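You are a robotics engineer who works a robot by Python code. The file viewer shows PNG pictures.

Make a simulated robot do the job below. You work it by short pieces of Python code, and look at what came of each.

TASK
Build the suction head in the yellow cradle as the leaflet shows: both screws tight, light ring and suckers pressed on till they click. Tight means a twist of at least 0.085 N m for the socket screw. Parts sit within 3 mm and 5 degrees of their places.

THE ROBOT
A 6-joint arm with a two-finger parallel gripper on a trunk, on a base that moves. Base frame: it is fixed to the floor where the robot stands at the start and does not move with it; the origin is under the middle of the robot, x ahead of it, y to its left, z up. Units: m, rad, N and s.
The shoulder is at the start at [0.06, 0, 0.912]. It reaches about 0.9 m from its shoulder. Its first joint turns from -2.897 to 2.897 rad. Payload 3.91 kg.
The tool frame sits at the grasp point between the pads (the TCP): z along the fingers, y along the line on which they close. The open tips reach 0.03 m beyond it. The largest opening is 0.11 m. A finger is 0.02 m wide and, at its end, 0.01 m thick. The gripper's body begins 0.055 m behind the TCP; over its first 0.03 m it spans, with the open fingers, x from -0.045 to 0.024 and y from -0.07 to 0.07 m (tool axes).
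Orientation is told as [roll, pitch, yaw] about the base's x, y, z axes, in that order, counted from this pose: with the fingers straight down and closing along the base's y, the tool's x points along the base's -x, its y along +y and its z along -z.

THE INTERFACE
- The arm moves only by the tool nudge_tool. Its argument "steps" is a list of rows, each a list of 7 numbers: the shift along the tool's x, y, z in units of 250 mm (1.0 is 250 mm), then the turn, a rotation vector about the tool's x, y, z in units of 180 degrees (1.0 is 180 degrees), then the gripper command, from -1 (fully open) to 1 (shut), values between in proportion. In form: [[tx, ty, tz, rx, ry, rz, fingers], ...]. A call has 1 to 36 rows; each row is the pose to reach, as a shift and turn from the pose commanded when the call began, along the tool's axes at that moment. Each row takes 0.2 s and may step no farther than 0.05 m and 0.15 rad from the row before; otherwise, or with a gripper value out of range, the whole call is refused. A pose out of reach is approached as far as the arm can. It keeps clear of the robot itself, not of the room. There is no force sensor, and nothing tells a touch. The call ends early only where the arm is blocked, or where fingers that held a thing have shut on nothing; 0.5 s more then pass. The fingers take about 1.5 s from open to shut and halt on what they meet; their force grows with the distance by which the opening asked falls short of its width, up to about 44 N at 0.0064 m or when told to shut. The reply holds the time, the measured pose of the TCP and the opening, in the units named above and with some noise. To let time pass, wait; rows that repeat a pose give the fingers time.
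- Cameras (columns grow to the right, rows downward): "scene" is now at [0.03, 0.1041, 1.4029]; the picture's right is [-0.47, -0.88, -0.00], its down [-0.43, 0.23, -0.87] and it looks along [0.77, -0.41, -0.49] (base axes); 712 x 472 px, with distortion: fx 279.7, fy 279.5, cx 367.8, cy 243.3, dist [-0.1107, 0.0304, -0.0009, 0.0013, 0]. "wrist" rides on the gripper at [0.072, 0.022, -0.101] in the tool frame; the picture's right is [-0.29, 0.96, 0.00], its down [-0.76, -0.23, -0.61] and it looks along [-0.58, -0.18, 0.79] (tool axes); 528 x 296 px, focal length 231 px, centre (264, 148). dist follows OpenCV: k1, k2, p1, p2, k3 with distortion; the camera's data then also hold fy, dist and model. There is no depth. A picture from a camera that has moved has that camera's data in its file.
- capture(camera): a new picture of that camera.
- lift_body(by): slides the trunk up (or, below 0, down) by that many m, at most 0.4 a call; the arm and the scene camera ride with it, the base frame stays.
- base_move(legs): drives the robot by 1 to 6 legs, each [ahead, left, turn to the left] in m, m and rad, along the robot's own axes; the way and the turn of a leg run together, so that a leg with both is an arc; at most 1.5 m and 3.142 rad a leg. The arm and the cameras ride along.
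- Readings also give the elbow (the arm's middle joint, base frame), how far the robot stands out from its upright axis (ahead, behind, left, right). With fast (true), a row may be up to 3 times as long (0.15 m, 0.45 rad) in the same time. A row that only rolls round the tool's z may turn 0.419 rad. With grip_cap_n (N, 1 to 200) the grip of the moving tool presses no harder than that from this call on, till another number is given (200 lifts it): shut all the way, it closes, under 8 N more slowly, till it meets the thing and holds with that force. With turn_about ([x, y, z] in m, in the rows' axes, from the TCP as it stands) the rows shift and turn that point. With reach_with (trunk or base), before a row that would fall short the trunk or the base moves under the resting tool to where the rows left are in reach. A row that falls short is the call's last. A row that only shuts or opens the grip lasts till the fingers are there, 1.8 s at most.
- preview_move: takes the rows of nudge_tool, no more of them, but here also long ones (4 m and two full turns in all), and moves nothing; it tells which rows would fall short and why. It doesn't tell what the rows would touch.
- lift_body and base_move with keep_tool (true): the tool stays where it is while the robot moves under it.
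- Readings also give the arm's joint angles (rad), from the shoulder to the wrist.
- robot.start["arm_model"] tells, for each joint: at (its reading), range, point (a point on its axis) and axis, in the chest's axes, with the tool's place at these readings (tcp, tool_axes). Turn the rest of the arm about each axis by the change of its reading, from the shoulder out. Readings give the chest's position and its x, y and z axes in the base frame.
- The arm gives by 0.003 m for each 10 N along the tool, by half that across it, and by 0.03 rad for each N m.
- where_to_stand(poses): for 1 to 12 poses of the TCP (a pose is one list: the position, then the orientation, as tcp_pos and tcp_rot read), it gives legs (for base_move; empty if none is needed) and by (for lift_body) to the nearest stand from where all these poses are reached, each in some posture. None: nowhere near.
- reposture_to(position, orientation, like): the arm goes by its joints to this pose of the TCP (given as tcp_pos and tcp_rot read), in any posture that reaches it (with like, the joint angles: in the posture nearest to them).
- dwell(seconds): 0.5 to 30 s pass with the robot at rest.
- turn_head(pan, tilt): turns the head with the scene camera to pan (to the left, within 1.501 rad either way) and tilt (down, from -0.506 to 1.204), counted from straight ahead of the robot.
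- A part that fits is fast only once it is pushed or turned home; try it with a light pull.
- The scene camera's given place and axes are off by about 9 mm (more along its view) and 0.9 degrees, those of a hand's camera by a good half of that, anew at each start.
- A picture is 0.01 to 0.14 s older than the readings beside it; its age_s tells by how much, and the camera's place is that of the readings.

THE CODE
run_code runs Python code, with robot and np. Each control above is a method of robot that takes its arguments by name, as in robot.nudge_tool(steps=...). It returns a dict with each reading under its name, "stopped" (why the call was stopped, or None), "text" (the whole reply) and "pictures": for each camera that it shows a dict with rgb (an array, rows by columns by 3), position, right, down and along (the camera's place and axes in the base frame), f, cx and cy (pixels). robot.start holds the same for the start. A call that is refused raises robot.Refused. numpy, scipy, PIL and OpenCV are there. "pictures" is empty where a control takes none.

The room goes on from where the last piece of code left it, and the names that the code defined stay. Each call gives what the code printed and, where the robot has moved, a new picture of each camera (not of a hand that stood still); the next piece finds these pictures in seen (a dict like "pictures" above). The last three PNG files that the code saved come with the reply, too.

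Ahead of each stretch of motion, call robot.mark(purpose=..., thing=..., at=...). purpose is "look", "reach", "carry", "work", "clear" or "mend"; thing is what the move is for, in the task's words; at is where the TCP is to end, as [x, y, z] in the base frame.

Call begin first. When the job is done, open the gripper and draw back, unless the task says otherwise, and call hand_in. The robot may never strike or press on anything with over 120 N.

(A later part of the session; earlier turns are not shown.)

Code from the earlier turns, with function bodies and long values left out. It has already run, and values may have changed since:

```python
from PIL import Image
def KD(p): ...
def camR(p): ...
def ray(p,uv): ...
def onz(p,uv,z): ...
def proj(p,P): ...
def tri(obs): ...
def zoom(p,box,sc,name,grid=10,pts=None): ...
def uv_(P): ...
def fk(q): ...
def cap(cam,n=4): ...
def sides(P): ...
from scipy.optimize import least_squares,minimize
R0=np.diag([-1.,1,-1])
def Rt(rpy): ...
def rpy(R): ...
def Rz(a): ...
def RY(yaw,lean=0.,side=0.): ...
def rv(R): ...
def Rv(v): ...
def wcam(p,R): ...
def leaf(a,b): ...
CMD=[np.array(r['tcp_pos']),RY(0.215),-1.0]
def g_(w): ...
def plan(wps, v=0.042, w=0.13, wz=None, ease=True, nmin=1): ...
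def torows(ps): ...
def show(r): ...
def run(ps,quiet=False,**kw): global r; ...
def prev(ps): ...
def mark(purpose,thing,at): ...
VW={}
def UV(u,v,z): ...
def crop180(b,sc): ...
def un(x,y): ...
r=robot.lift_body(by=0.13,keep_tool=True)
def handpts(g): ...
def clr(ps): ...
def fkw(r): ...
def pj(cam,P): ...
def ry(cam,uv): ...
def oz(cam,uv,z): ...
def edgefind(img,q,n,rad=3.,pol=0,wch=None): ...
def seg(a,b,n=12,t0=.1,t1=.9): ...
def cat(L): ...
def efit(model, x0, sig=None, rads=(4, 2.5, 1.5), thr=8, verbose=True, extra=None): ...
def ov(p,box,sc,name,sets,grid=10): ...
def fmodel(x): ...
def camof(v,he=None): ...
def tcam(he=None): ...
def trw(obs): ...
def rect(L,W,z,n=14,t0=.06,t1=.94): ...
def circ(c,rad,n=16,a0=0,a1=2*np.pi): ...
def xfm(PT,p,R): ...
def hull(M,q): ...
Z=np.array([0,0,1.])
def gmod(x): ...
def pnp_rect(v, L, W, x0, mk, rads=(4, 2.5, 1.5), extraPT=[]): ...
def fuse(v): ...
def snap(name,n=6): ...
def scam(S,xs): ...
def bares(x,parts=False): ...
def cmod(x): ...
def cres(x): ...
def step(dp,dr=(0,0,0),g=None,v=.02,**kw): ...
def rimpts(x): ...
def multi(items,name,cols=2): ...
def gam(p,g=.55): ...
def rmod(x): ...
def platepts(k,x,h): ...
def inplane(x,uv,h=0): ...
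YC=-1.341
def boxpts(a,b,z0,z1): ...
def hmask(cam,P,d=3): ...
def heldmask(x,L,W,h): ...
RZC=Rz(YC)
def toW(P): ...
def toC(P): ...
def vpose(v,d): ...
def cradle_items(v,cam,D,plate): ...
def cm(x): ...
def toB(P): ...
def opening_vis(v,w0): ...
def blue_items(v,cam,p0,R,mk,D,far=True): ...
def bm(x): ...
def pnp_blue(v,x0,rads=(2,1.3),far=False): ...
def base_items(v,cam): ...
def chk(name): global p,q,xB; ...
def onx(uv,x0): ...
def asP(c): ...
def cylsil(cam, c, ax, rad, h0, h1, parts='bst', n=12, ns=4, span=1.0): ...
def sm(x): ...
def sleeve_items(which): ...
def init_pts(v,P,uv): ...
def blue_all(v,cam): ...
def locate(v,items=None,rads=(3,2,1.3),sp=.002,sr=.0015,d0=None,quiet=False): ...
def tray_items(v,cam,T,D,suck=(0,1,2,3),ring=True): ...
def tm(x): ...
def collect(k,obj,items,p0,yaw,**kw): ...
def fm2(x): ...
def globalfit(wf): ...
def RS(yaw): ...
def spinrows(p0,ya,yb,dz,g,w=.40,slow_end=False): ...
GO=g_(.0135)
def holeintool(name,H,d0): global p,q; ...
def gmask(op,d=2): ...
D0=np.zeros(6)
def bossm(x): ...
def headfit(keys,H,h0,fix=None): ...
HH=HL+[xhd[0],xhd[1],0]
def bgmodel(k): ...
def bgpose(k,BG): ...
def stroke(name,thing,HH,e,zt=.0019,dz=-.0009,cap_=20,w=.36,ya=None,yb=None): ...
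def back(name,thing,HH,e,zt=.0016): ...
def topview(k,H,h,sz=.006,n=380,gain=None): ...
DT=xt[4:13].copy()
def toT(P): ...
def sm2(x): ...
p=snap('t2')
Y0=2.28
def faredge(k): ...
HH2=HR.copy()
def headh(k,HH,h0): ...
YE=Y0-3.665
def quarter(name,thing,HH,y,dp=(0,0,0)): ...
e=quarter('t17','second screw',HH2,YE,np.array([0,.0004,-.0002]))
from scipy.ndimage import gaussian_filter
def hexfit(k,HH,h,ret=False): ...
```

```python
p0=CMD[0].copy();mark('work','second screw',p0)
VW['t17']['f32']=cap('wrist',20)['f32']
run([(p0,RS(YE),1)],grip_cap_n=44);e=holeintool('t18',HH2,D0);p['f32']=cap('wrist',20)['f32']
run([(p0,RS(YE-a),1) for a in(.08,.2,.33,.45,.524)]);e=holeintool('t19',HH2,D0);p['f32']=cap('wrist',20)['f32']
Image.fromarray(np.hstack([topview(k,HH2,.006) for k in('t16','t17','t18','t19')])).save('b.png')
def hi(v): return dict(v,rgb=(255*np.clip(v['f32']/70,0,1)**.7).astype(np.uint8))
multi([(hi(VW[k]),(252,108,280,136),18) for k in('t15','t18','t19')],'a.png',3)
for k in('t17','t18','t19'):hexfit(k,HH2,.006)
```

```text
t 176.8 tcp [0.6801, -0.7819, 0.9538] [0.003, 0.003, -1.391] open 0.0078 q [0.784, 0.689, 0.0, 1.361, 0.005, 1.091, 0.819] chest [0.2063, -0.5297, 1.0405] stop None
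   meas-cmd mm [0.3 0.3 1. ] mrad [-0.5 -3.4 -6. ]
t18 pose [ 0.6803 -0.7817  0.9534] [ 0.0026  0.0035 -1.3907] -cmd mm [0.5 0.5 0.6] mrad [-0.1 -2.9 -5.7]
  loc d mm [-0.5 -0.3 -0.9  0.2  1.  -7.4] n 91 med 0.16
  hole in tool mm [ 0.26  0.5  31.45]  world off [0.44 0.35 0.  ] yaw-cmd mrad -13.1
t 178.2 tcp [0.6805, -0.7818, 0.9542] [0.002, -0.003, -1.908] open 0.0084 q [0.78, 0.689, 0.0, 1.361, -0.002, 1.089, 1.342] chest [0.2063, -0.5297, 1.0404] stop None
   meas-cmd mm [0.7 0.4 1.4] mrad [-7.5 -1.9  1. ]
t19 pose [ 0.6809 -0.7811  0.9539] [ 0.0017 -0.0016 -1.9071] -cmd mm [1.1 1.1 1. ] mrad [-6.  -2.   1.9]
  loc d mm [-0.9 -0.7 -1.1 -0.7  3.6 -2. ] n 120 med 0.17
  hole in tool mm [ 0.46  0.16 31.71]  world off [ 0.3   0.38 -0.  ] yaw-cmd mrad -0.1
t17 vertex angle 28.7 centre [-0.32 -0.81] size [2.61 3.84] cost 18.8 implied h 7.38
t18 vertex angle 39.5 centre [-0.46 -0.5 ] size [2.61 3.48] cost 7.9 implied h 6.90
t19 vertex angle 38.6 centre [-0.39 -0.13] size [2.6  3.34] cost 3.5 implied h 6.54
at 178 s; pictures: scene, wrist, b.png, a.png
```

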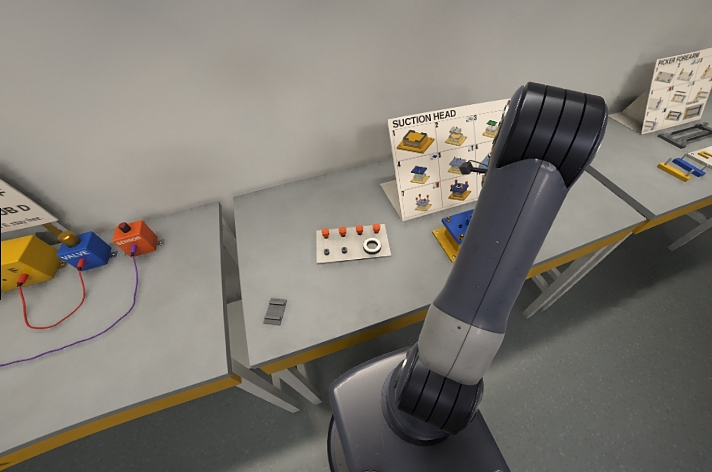

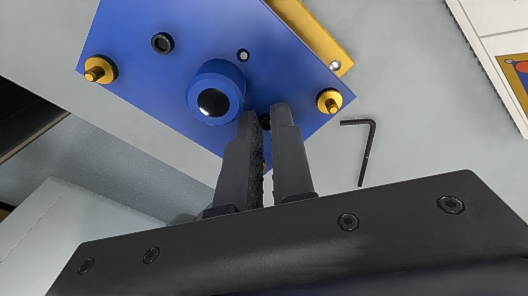

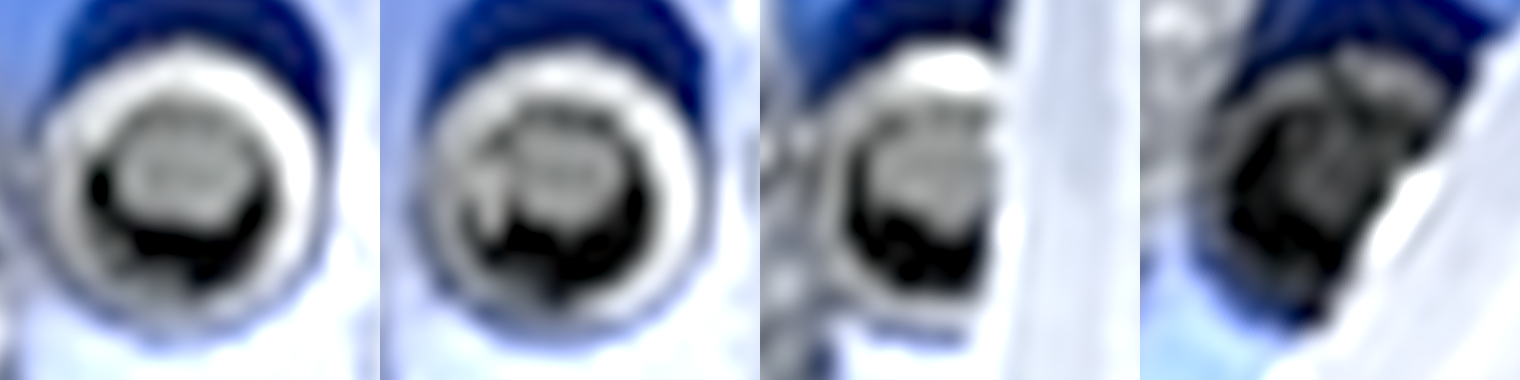

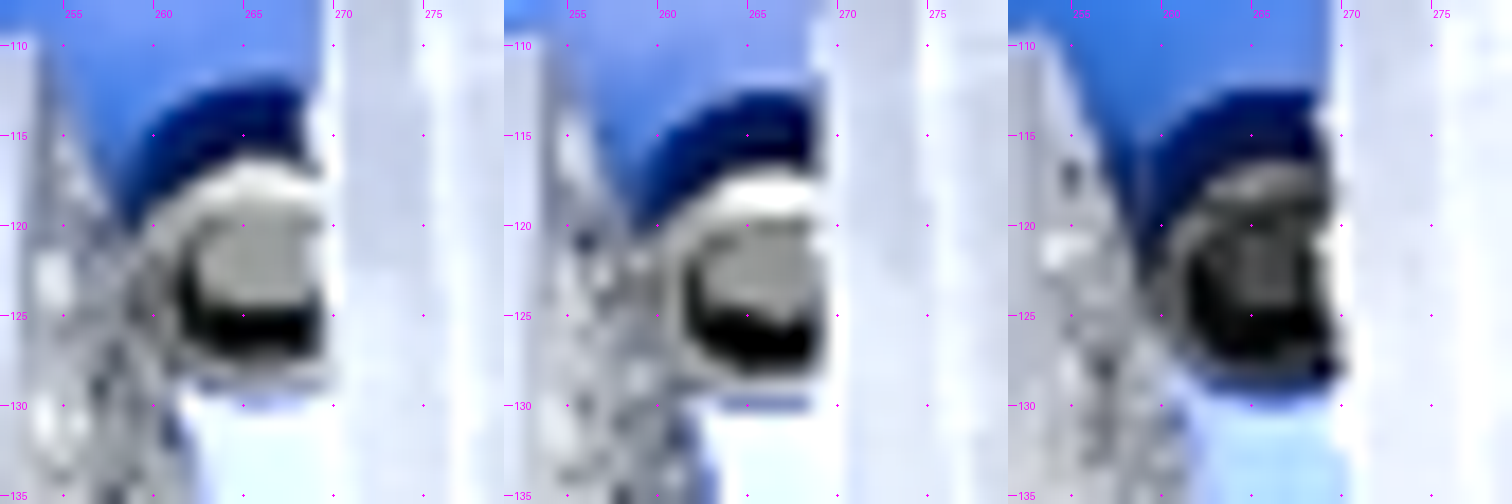

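```python
hexfit('t19',HH,.006)
OBST=[((-.035,0),.005,.014,.02),((.035,0),.005,.014,.02)]
def ringm(x):
    out=[]
    for k in('g1','s1','s2','s4','s8'):
        c=camof(VW[k]['qt']);o=toT([x[0],x[1],0])
        out.append((VW[k],c,*cat([cylsil(c,o,Z,x[2],0,x[3],'bs',16),circ(o+Z*x[4],x[5],20),cylsil(c,o,Z,x[6],0,x[7],'n',16)]),dict(mask=VW[k]['mk'])))
    return out
xr=efit(ringm,[-.025,-.055,.025,.012,.0138,.0161,.0245,.012],[.002]*8,rads=(4,2.5,1.5))
m=ringm(xr);ov(VW['s2'],(80,40,200,145),9,'b.png',[pj(m[2][1],m[2][2])])
RG=toT([xr[0],xr[1],0]);RW=RS(YC)
pg=RG+Z*(.003+.03)+[-.001,-.0003,.0003];wo=2*xr[2]+.014
ps=[(CMD[0],CMD[1],GO)];mark('clear','second screw',CMD[0]+Z*.035);run(ps,quiet=True)
ps=plan([(CMD[0]+Z*.034,RS(YE-.45),GO),(np.array([.675,-.62,.995]),RS(-1.55),g_(wo)),(pg+[0,-.008,.036],RW,g_(wo)),(pg+Z*.015,RW,g_(wo)),(pg,RW,g_(wo))],v=.032);print(len(ps),clr(ps).min())
mark('reach','light ring',pg);run(ps[:-2])
p=snap('r1');ov(p,(140,0,380,200),6,'a.png',[pj(camof(p),circ(RG+Z*xr[4],xr[5],30)[0])])
```

```text
t19 vertex angle 1.9 centre [0.44 0.12] size [3.07 4.16] cost 24.0 implied h 5.13
n 277 rms 0.38 med 0.23 
 x [-0.02505 -0.05506  0.02552  0.012    0.01374  0.01613  0.02452  0.01302] 
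 sd [0.00003 0.00004 0.00004 0.002   0.00006 0.00003 0.00007 0.00013]
15 0.09058235502636128
t 182.5 tcp [0.6716, -0.4749, 0.9213] [0.0, 0.003, -1.34] open 0.0654 q [0.115, 0.567, 0.0, 1.696, 0.005, 0.878, 1.435] chest [0.2073, -0.5295, 1.0402] stop None
   meas-cmd mm [-0.2  0.4 -0.9] mrad [-1.1 -0.3  1. ]
r1 pose [ 0.6726 -0.4752  0.9206] [ 0.0003  0.0042 -1.3394] -cmd mm [ 0.9  0.1 -1.6] mrad [ 0.2 -0.3  1.6]
at 183 s; pictures: scene, wrist, b.png, a.png
```

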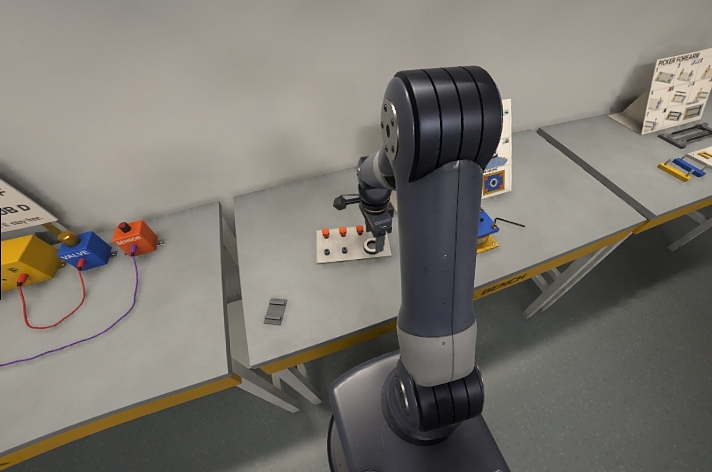

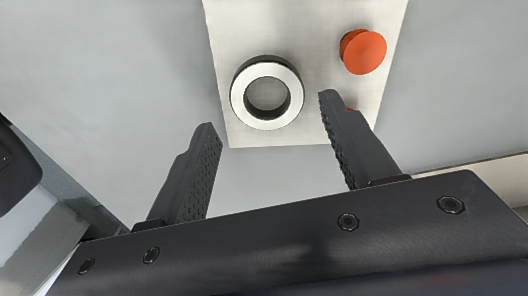

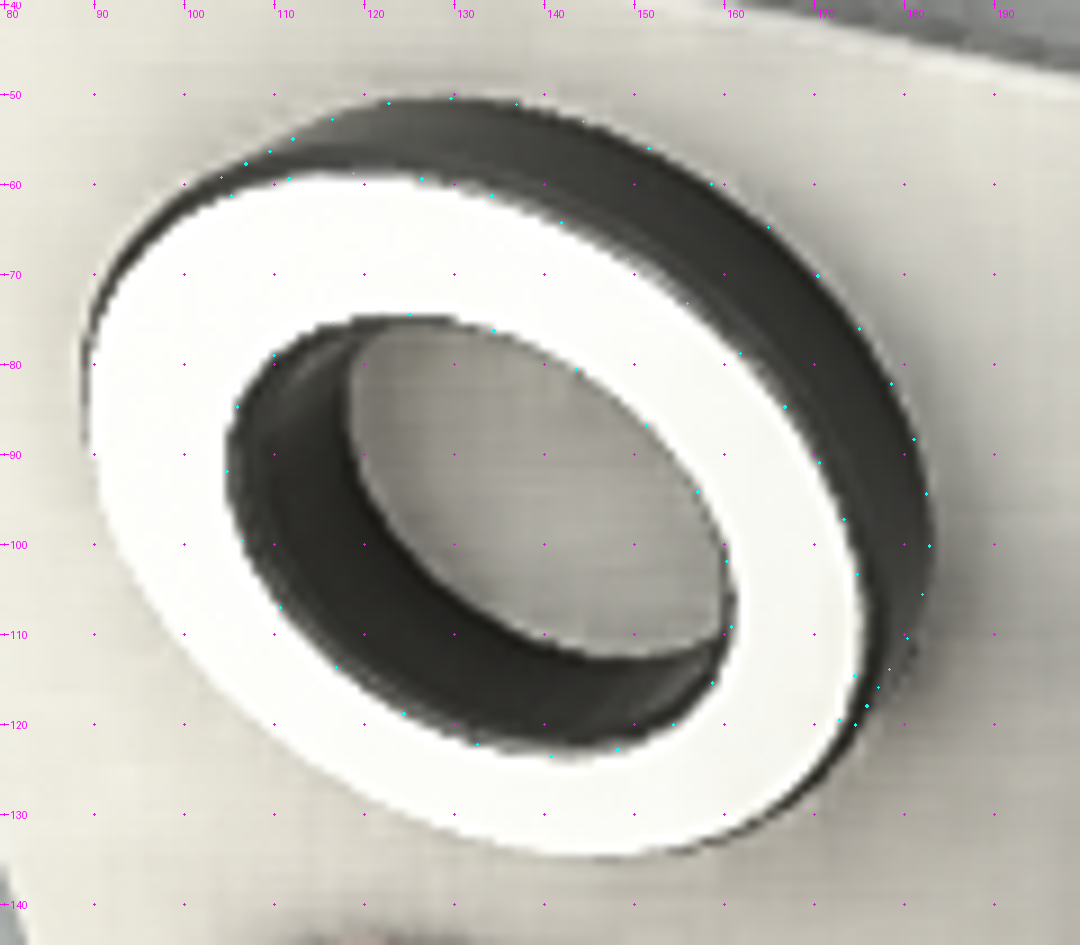

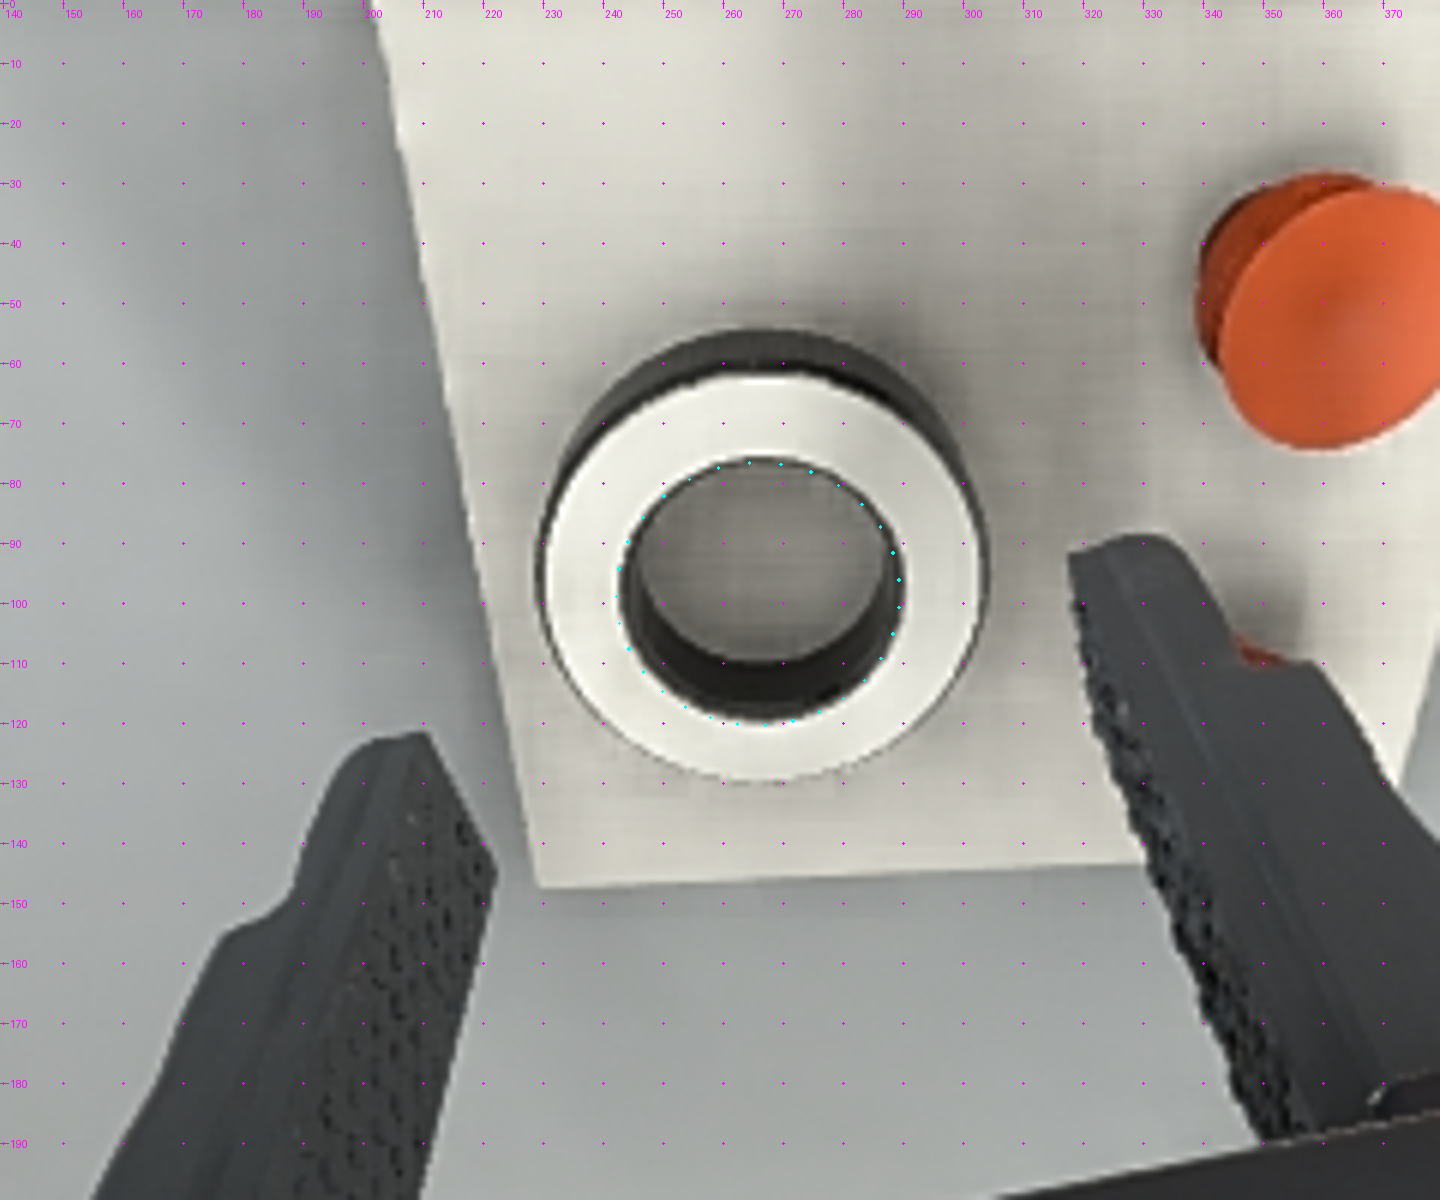

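```python
def ringfit(v,x0):
    mod=lambda x:[(v,tcam(),*xfm(circ((0,0,xr[4]),xr[5],40),x[:3],Rv([x[3],x[4],0])@R0),dict(mask=v['mk'],pol=1)),
                  (v,tcam(),*cylsil(tcam(),x[:3],Rv([x[3],x[4],0])@-Z,xr[2],0,.012,'b',20),dict(mask=v['mk']))]
    x=efit(mod,x0,[.002]*3+[.006]*2,rads=(3,2,1.2),verbose=False);v['rp']=np.vstack([pj(m[1],m[2]) for m in mod(x)]);print('  ring bottom in tool',np.round(x*1e3,2));return x
x=ringfit(p,np.r_[p['R'].T@(RG-p['p']),0,0])
pg=CMD[0]+p['R']@(x[:3]-[0,0,.0335])
mark('reach','light ring',pg)
run(plan([(pg+Z*.013,RW,g_(wo)),(pg,RW,g_(wo))],v=.016)+[(pg,RW,1)],grip_cap_n=44)
p=snap('r2');xR=ringfit(p,[0,0,.0335,0,0])
if .048<r['opening']<.054 and abs(xR[0])<.003:
    BO=toW([0,0,.014]);ph=BO+Z*(.024+.005)-RW@xR[:3]+[-.0005,.0003,0]
    ps=plan([(CMD[0]+[0,-.003,.04],RW,1),(CMD[0]+[-.003,-.08,.095],RW,1),(ph+[-.003,.035,.016],RW,1),(ph,RW,1)],v=.034);print(clr(ps).min())
    mark('carry','light ring',ph);run(ps)
    p=snap('r3');xR=ringfit(p,xR)
    def rmask(x): return hmask(tcam(),np.r_[circ(x[:3],.0265,20)[0],circ(x[:3]-Z*.014,.0265,20)[0]],2)
    p['hm']=rmask(xR);q=locate(p,d0=D0,rads=(4,2.5,1.5,1.2));print('ring bottom in cradle',toC(q['p']+q['R']@xR[:3])*1e3)
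    ov(p,(120,0,400,220),5,'a.png',[p['pts'],p['rp']])
Image.fromarray(np.hstack([topview(k,HH,.006) for k in('s18','s20','s21','t19')])).save('b.png')
```

```text
ring bottom in tool [ 5.74  2.13 61.51 -0.4   0.25]
t 184.7 tcp [0.6736, -0.47, 0.8929] [-0.002, 0.003, -1.34] open 0.0498 q [0.101, 0.627, 0.0, 1.703, 0.005, 0.812, 1.449] chest [0.2073, -0.5294, 1.0402] stop None
   meas-cmd mm [ 1.1 -0.9 -1.3] mrad [-1.5  1.6  1. ]
r2 pose [ 0.674  -0.4691  0.8937] [-0.0009  0.0039 -1.3395] -cmd mm [ 1.5 -0.  -0.5] mrad [-0.4  0.8  1.5]
  ring bottom in tool [ 0.46  0.25 34.93  0.26 -3.97]
0.10021329931944058
t 188.1 tcp [0.6727, -0.7485, 0.9849] [-0.002, 0.003, -1.34] open 0.0498 q [0.731, 0.592, 0.0, 1.414, 0.002, 1.14, 0.822] chest [0.2055, -0.5301, 1.0415] stop None
   meas-cmd mm [ 1.  -0.7 -0.1] mrad [-1.5  1.6  1. ]
r3 pose [ 0.6728 -0.7483  0.9855] [-0.0024  0.0038 -1.34  ] -cmd mm [ 1.1 -0.5  0.5] mrad [-0.8  2.2  1. ]
  ring bottom in tool [ 0.55  0.32 34.79 -1.41  1.42]
  loc d mm [-0.1 -0.7 -0.9  0.2  0.1 -6.4] n 103 med 0.14
ring bottom in cradle [ 0.9481  0.3166 42.7516]
at 188 s; pictures: scene, wrist, a.png, b.png
```

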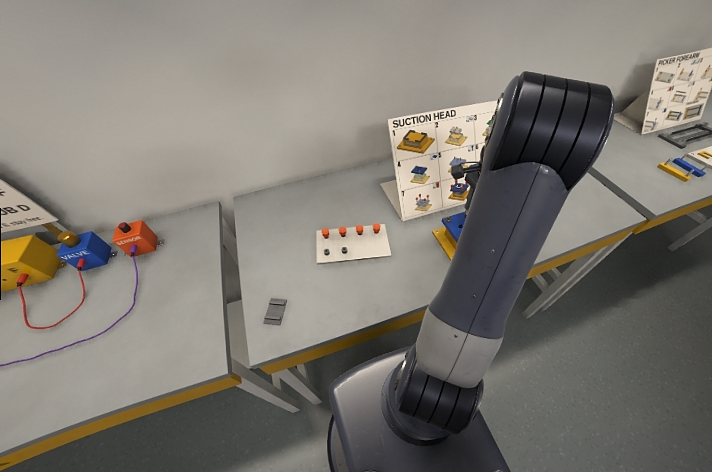

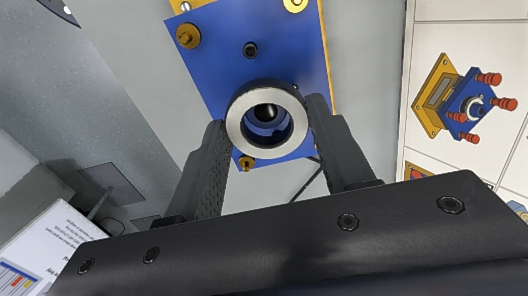

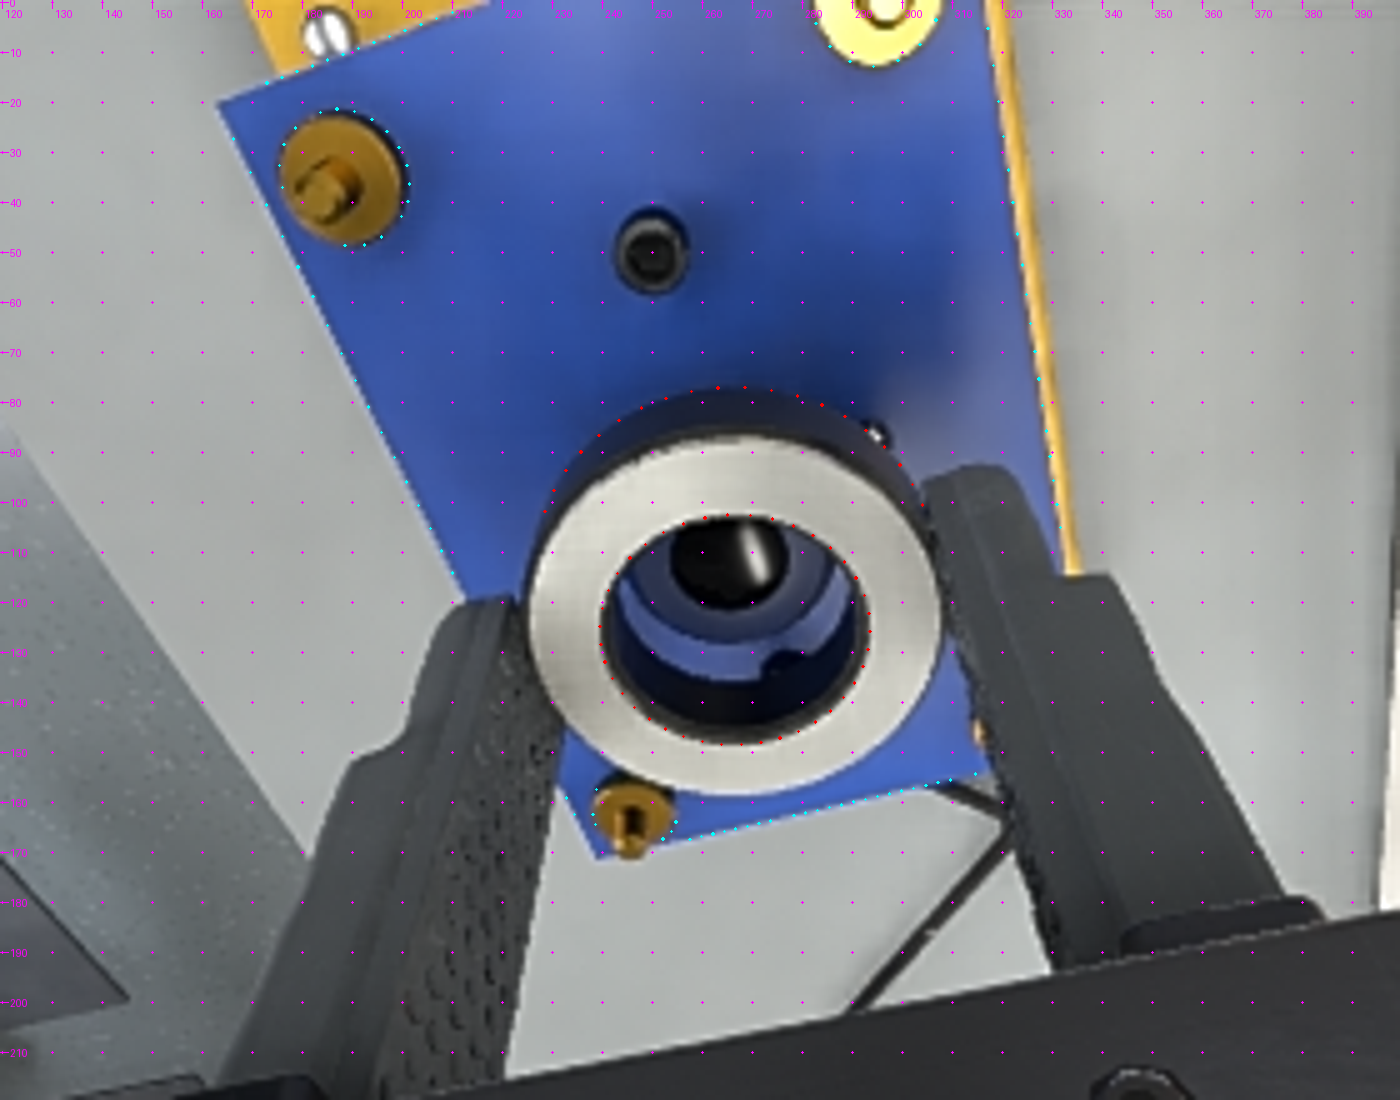

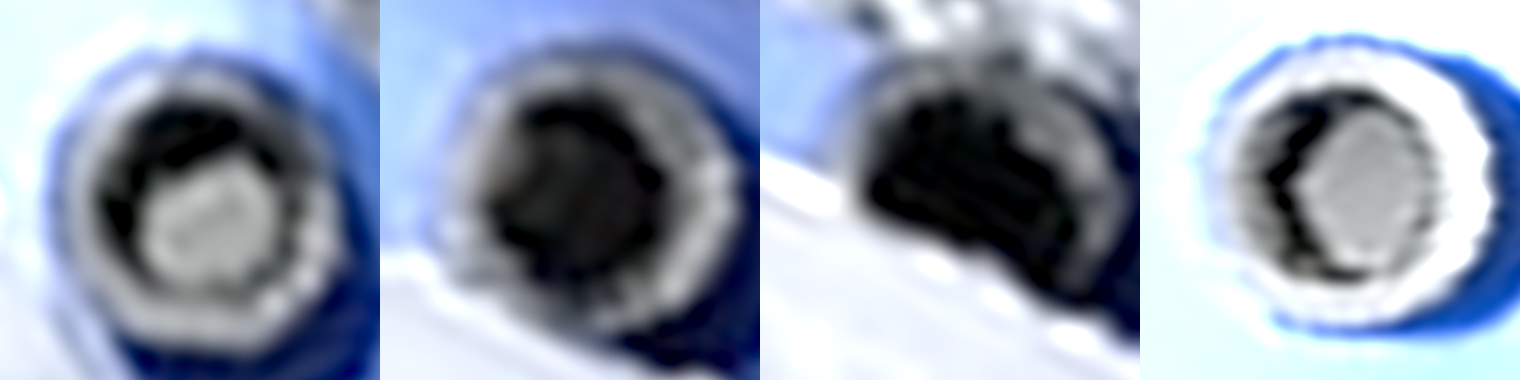

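```python
def rchk(name):
    global p,q,xR
    p=snap(name);xR=ringfit(p,xR);p['hm']=rmask(xR);q=locate(p,d0=D0,rads=(4,2.5,1.5,1.2));e=toC(q['p']+q['R']@xR[:3])-[0,0,.014];print('  ring bottom over plate mm',np.round(e*1e3,2));return e
p0=CMD[0]-RZC@[.0009,.0003,0];mark('carry','light ring',p0-Z*.0287)
run([(p0-Z*h,RW,1) for h in(.003,.006,.010,.013)])
e=rchk('r4')
if e[2]<.0175:
    p0=CMD[0].copy();h=e[2]+.001;mark('work','light ring',p0-Z*e[2])
    run([(p0-Z*h*f,RW,1) for f in(.2,.45,.7,.87,1)]);e=rchk('r5')
zoom(p,(120,0,400,220),5,'a.png',0)
```

```text
t 189.2 tcp [0.6732, -0.7473, 0.9716] [-0.004, 0.003, -1.338] open 0.0498 q [0.728, 0.607, 0.0, 1.433, 0.0, 1.105, 0.826] chest [0.2056, -0.5302, 1.0415] stop None
   meas-cmd mm [ 2.  -0.3 -0.4] mrad [-2.   3.6  3. ]
r4 pose [ 0.6727 -0.7469  0.9723] [-0.0031  0.0031 -1.3396] -cmd mm [1.5 0.1 0.3] mrad [-1.6  2.8  1.4]
  ring bottom in tool [ 0.58  0.35 34.75 -4.45  3.64]
  loc d mm [-0.2 -0.2 -0.9  1.2 -0.3 -5.9] n 120 med 0.17
  ring bottom over plate mm [-1.07  0.56 15.57]
t 190.5 tcp [0.6729, -0.7483, 0.9565] [-0.003, 0.003, -1.338] open 0.0498 q [0.73, 0.63, 0.0, 1.45, 0.002, 1.065, 0.824] chest [0.2053, -0.5302, 1.0416] stop None
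   meas-cmd mm [ 1.7 -1.3  1. ] mrad [-1.8  2.6  3. ]
r5 pose [ 0.6725 -0.7474  0.9574] [-0.0021  0.0036 -1.3391] -cmd mm [ 1.3 -0.4  1.9] mrad [-1.   1.9  1.9]
  ring bottom in tool [ 0.56  0.31 34.96 -3.41  6.47]
  loc d mm [-0.2 -0.1 -0.8  0.1 -0.8 -8.3] n 120 med 0.19
  ring bottom over plate mm [-0.66  0.21  0.54]
at 190 s; pictures: scene, wrist, a.png
```

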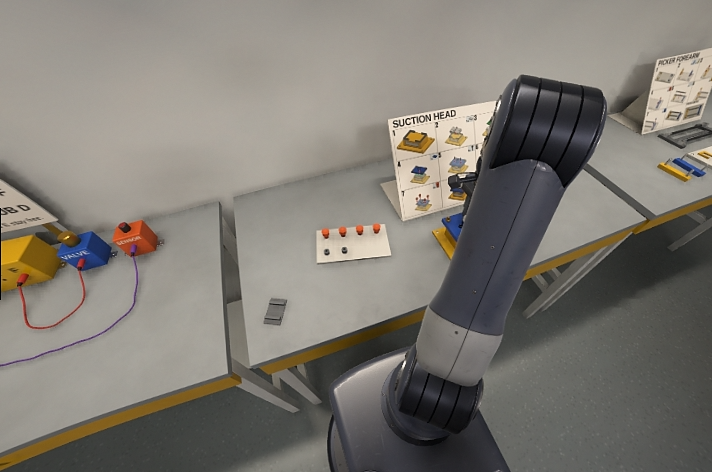

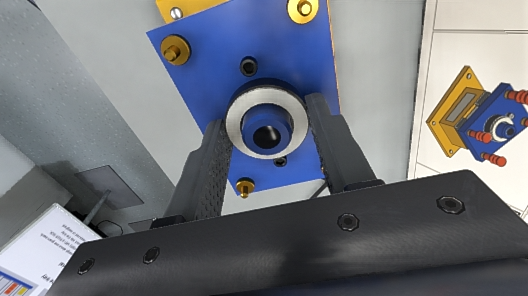

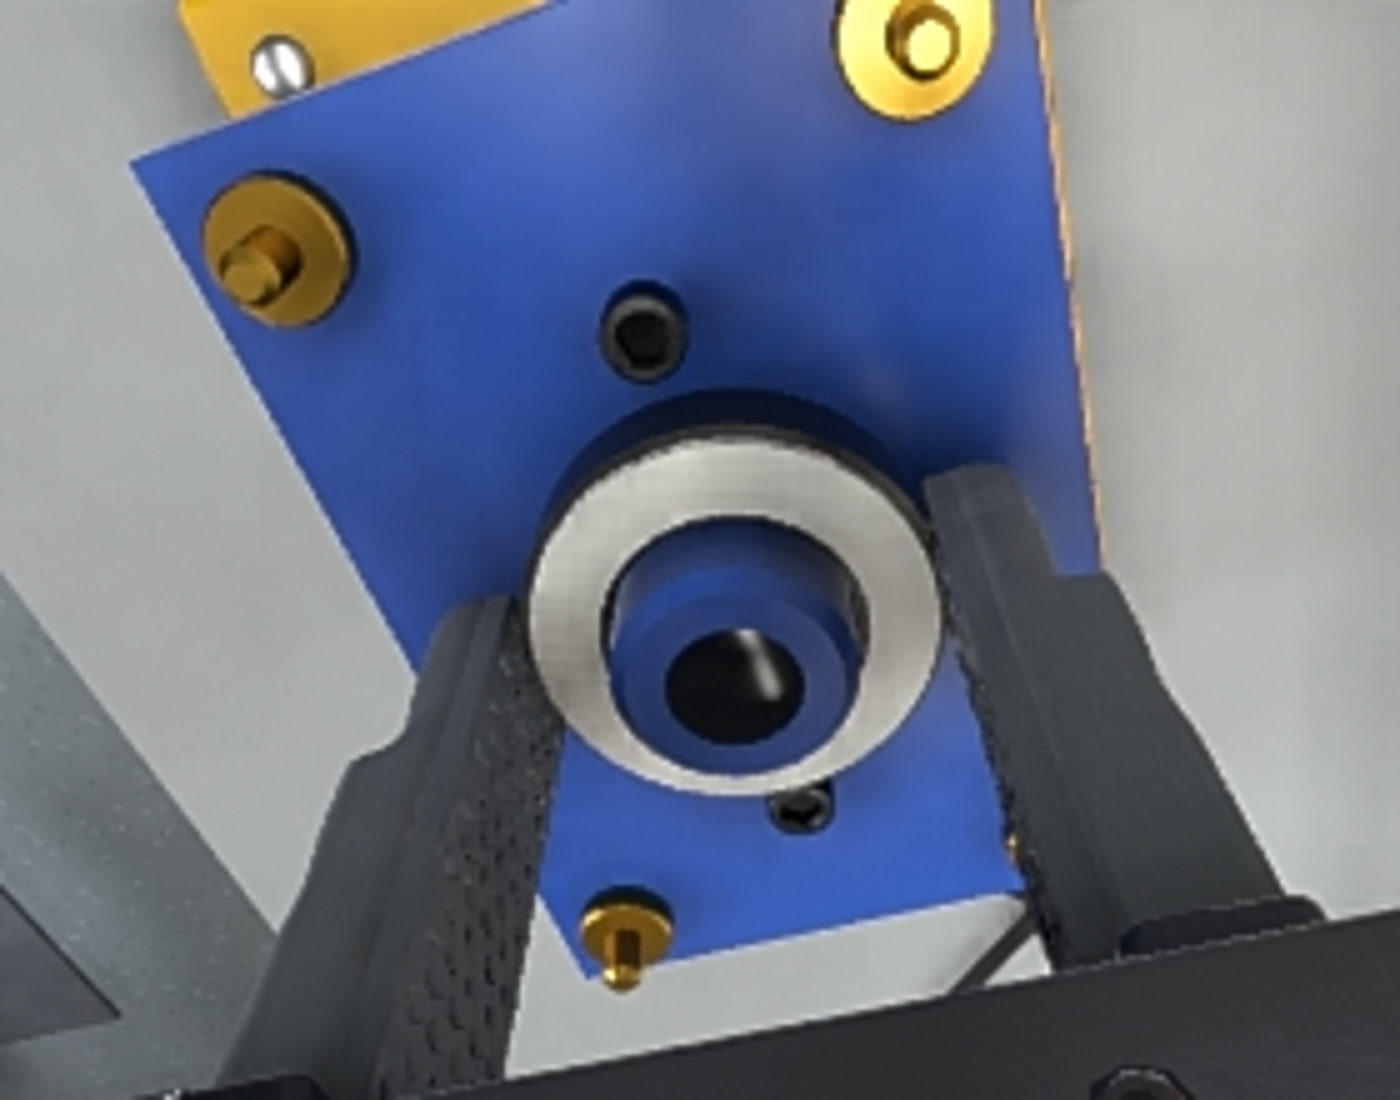

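```python
BG3=bgmodel('r5');p0=CMD[0].copy()
run([(p0-Z*h,RW,1) for h in(.0025,.005,.0075)]);e=rchk('r6')
for k in('r4','r5','r6'): qq=bgpose(k,BG3);print(qq['p'])
```

```text
t 191.2 tcp [0.6728, -0.7483, 0.9565] [0.0, -0.001, -1.339] open 0.0498 q [0.728, 0.632, 0.0, 1.449, 0.0, 1.061, 0.826] chest [0.2044, -0.5299, 1.04] stop None
   meas-cmd mm [ 1.6 -1.3  8.5] mrad [-5.  -1.2  2. ]
r6 pose [ 0.6723 -0.7474  0.9568] [-0.      0.0003 -1.3394] -cmd mm [ 1.1 -0.4  8.8] mrad [-3.7 -0.9  1.6]
  ring bottom in tool [ 0.58  0.31 34.94 -2.86  8.02]
  loc d mm [-0.3  0.  -0.3  0.7 -0.8 -6.6] n 120 med 0.19
  ring bottom over plate mm [-0.7   0.12  0.37]
r4 bg pose-cmd mm [ 1.46 -0.1   0.17] mrad [-0.26  2.93  1.51] n 2437 med 0.08 q7 0.826
[ 0.6726 -0.7471  0.9722]
r5 bg pose-cmd mm [ 1.28 -0.4   1.92] mrad [-0.97  1.86  1.92] n 2483 med 0.00 q7 0.824
[ 0.6725 -0.7474  0.9574]
r6 bg pose-cmd mm [ 1.15 -0.4   9.28] mrad [-1.88  0.35  2.11] n 2483 med 0.03 q7 0.826
[ 0.6723 -0.7474  0.9572]
at 191 s; pictures: scene, wrist
```

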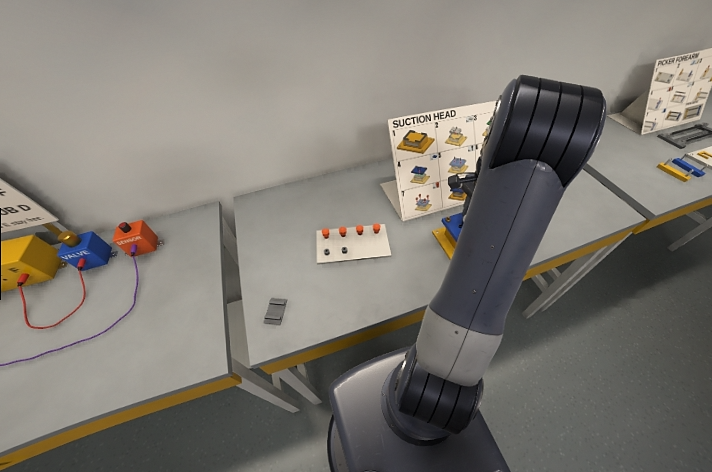

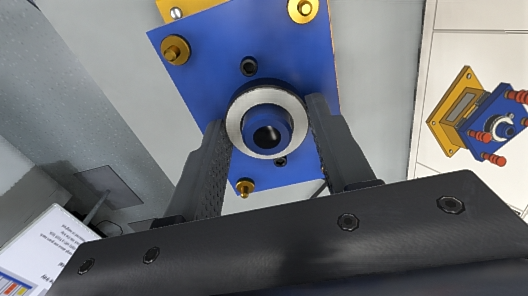

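```python
pn=CMD[0]+Z*.0092   # neutral
mark('work','light ring',pn+Z*.0028)
run([(pn-Z*.003,RW,1),(pn+Z*.001,RW,1),(pn+Z*.0028,RW,1)]);e=rchk('r7');print(bgpose('r7',BG3)['p'])
```

```text
t 192.2 tcp [0.6728, -0.7472, 0.9572] [-0.003, -0.001, -1.337] open 0.0498 q [0.726, 0.625, 0.0, 1.452, -0.003, 1.065, 0.829] chest [0.2053, -0.5308, 1.0413] stop None
   meas-cmd mm [ 1.6 -0.2 -2.8] mrad [-5.7  1.7  4. ]
r7 pose [ 0.6723 -0.747   0.9581] [-0.0026 -0.0012 -1.3384] -cmd mm [ 1.2 -0.  -1.9] mrad [-5.8  1.3  2.6]
  ring bottom in tool [ 0.57  0.3  34.96 -2.58  9.03]
  loc d mm [-0.2 -0.4 -1.7  2.6 -0.8 -7.2] n 122 med 0.20
  ring bottom over plate mm [-0.66  0.11  0.29]
r7 bg pose-cmd mm [ 1.28 -0.17 -1.81] mrad [-5.05  2.86  2.22] n 2475 med 0.08 q7 0.829
[ 0.6725 -0.7472  0.9581]
at 192 s; pictures: scene, wrist
```

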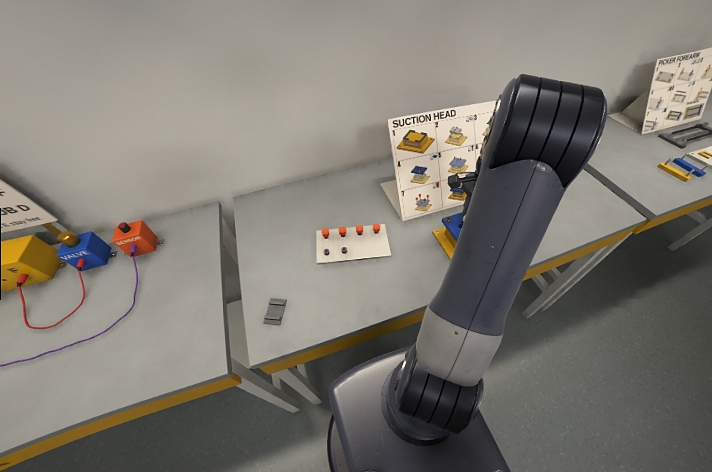

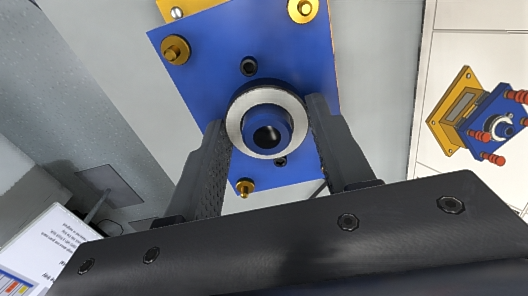

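```python
mark('clear','light ring',pn+Z*.035)
run([(pn-Z*.001,RW,1),(pn-Z*.001,RW,g_(.062))])
SU=[toT([DT[2],.075-.05*i,0]) for i in range(4)]
def sum_(x):
    out=[]
    for k,ii in(('g1',(0,1)),('s1',(3,)),('s2',(2,3)),('s4',(3,)),('g2',(1,))):
        c=camof(VW[k]['qt'])
        for i in ii:
            o=SU[i];out.append((VW[k],c,*cat([cylsil(c,o,Z,x[0],x[1],.006,'bs',12),circ(o+Z*x[2],x[3],16),cylsil(c,o,Z,x[4],x[5],x[5],'b',10)]),dict(mask=VW[k]['mk'])))
    return out
xs_=efit(sum_,[.0068,0,.0266,.0114,.0092,.0125],[.002]*6,rads=(2.5,1.5),thr=5);m=sum_(xs_)
multi([(gam(VW['s2'],.7),(82,138,140,192),12,[pj(m[4][1],m[4][2])]),(gam(VW['g2'],.7),(0,205,60,285),9,[pj(m[6][1],m[6][2])])],'b.png')
WS=.038
def tosucker(i,name,label):
    global p
    pg=SU[i]+Z*(.012+.03)+[-.001,0,.0008];a=CMD[0]
    ps=plan([(a+Z*.03,RW,CMD[2]),(np.r_[min(a[0],.685),-.64,max(a[2]+.038,1.0)],RW,g_(WS)),(pg+[-.004,-.03,.058],RW,g_(WS)),(pg+Z*.028,RW,g_(WS))],v=.036);print(len(ps),clr(ps).min())
    mark('reach',label,pg);run(ps);p=snap(name)
tosucker(3,'u1','first sucker')
ov(p,(200,50,340,170),8,'a.png',[pj(camof(p),circ(SU[3]+Z*xs_[2],xs_[3],30)[0])])
```

```text
t 193.1 tcp [0.6729, -0.7468, 0.9561] [-0.003, -0.001, -1.337] open 0.0614 q [0.724, 0.628, 0.0, 1.456, -0.003, 1.059, 0.831] chest [0.205, -0.5305, 1.0415] stop None
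   meas-cmd mm [ 1.7  0.2 -0.1] mrad [-5.7  1.7  4. ]
n 301 rms 0.19 med 0.09 
 x [0.00687 0.00084 0.02664 0.01142 0.01019 0.01335] 
 sd [0.00003 0.00006 0.00004 0.00003 0.00008 0.00013]
11 0.04780760353543413
t 196.3 tcp [0.7292, -0.4904, 0.927] [-0.001, 0.0, -1.337] open 0.0382 q [0.159, 0.667, 0.0, 1.492, 0.0, 0.984, 1.395] chest [0.2064, -0.529, 1.0397] stop None
   meas-cmd mm [ 2.4 -0.2 -1.7] mrad [-4.2 -0.   4. ]
u1 pose [ 0.7288 -0.4904  0.9275] [-0.0018 -0.0001 -1.3387] -cmd mm [ 2.  -0.2 -1.1] mrad [-4.5  0.7  2.3]
at 196 s; pictures: scene, wrist, b.png, a.png
```

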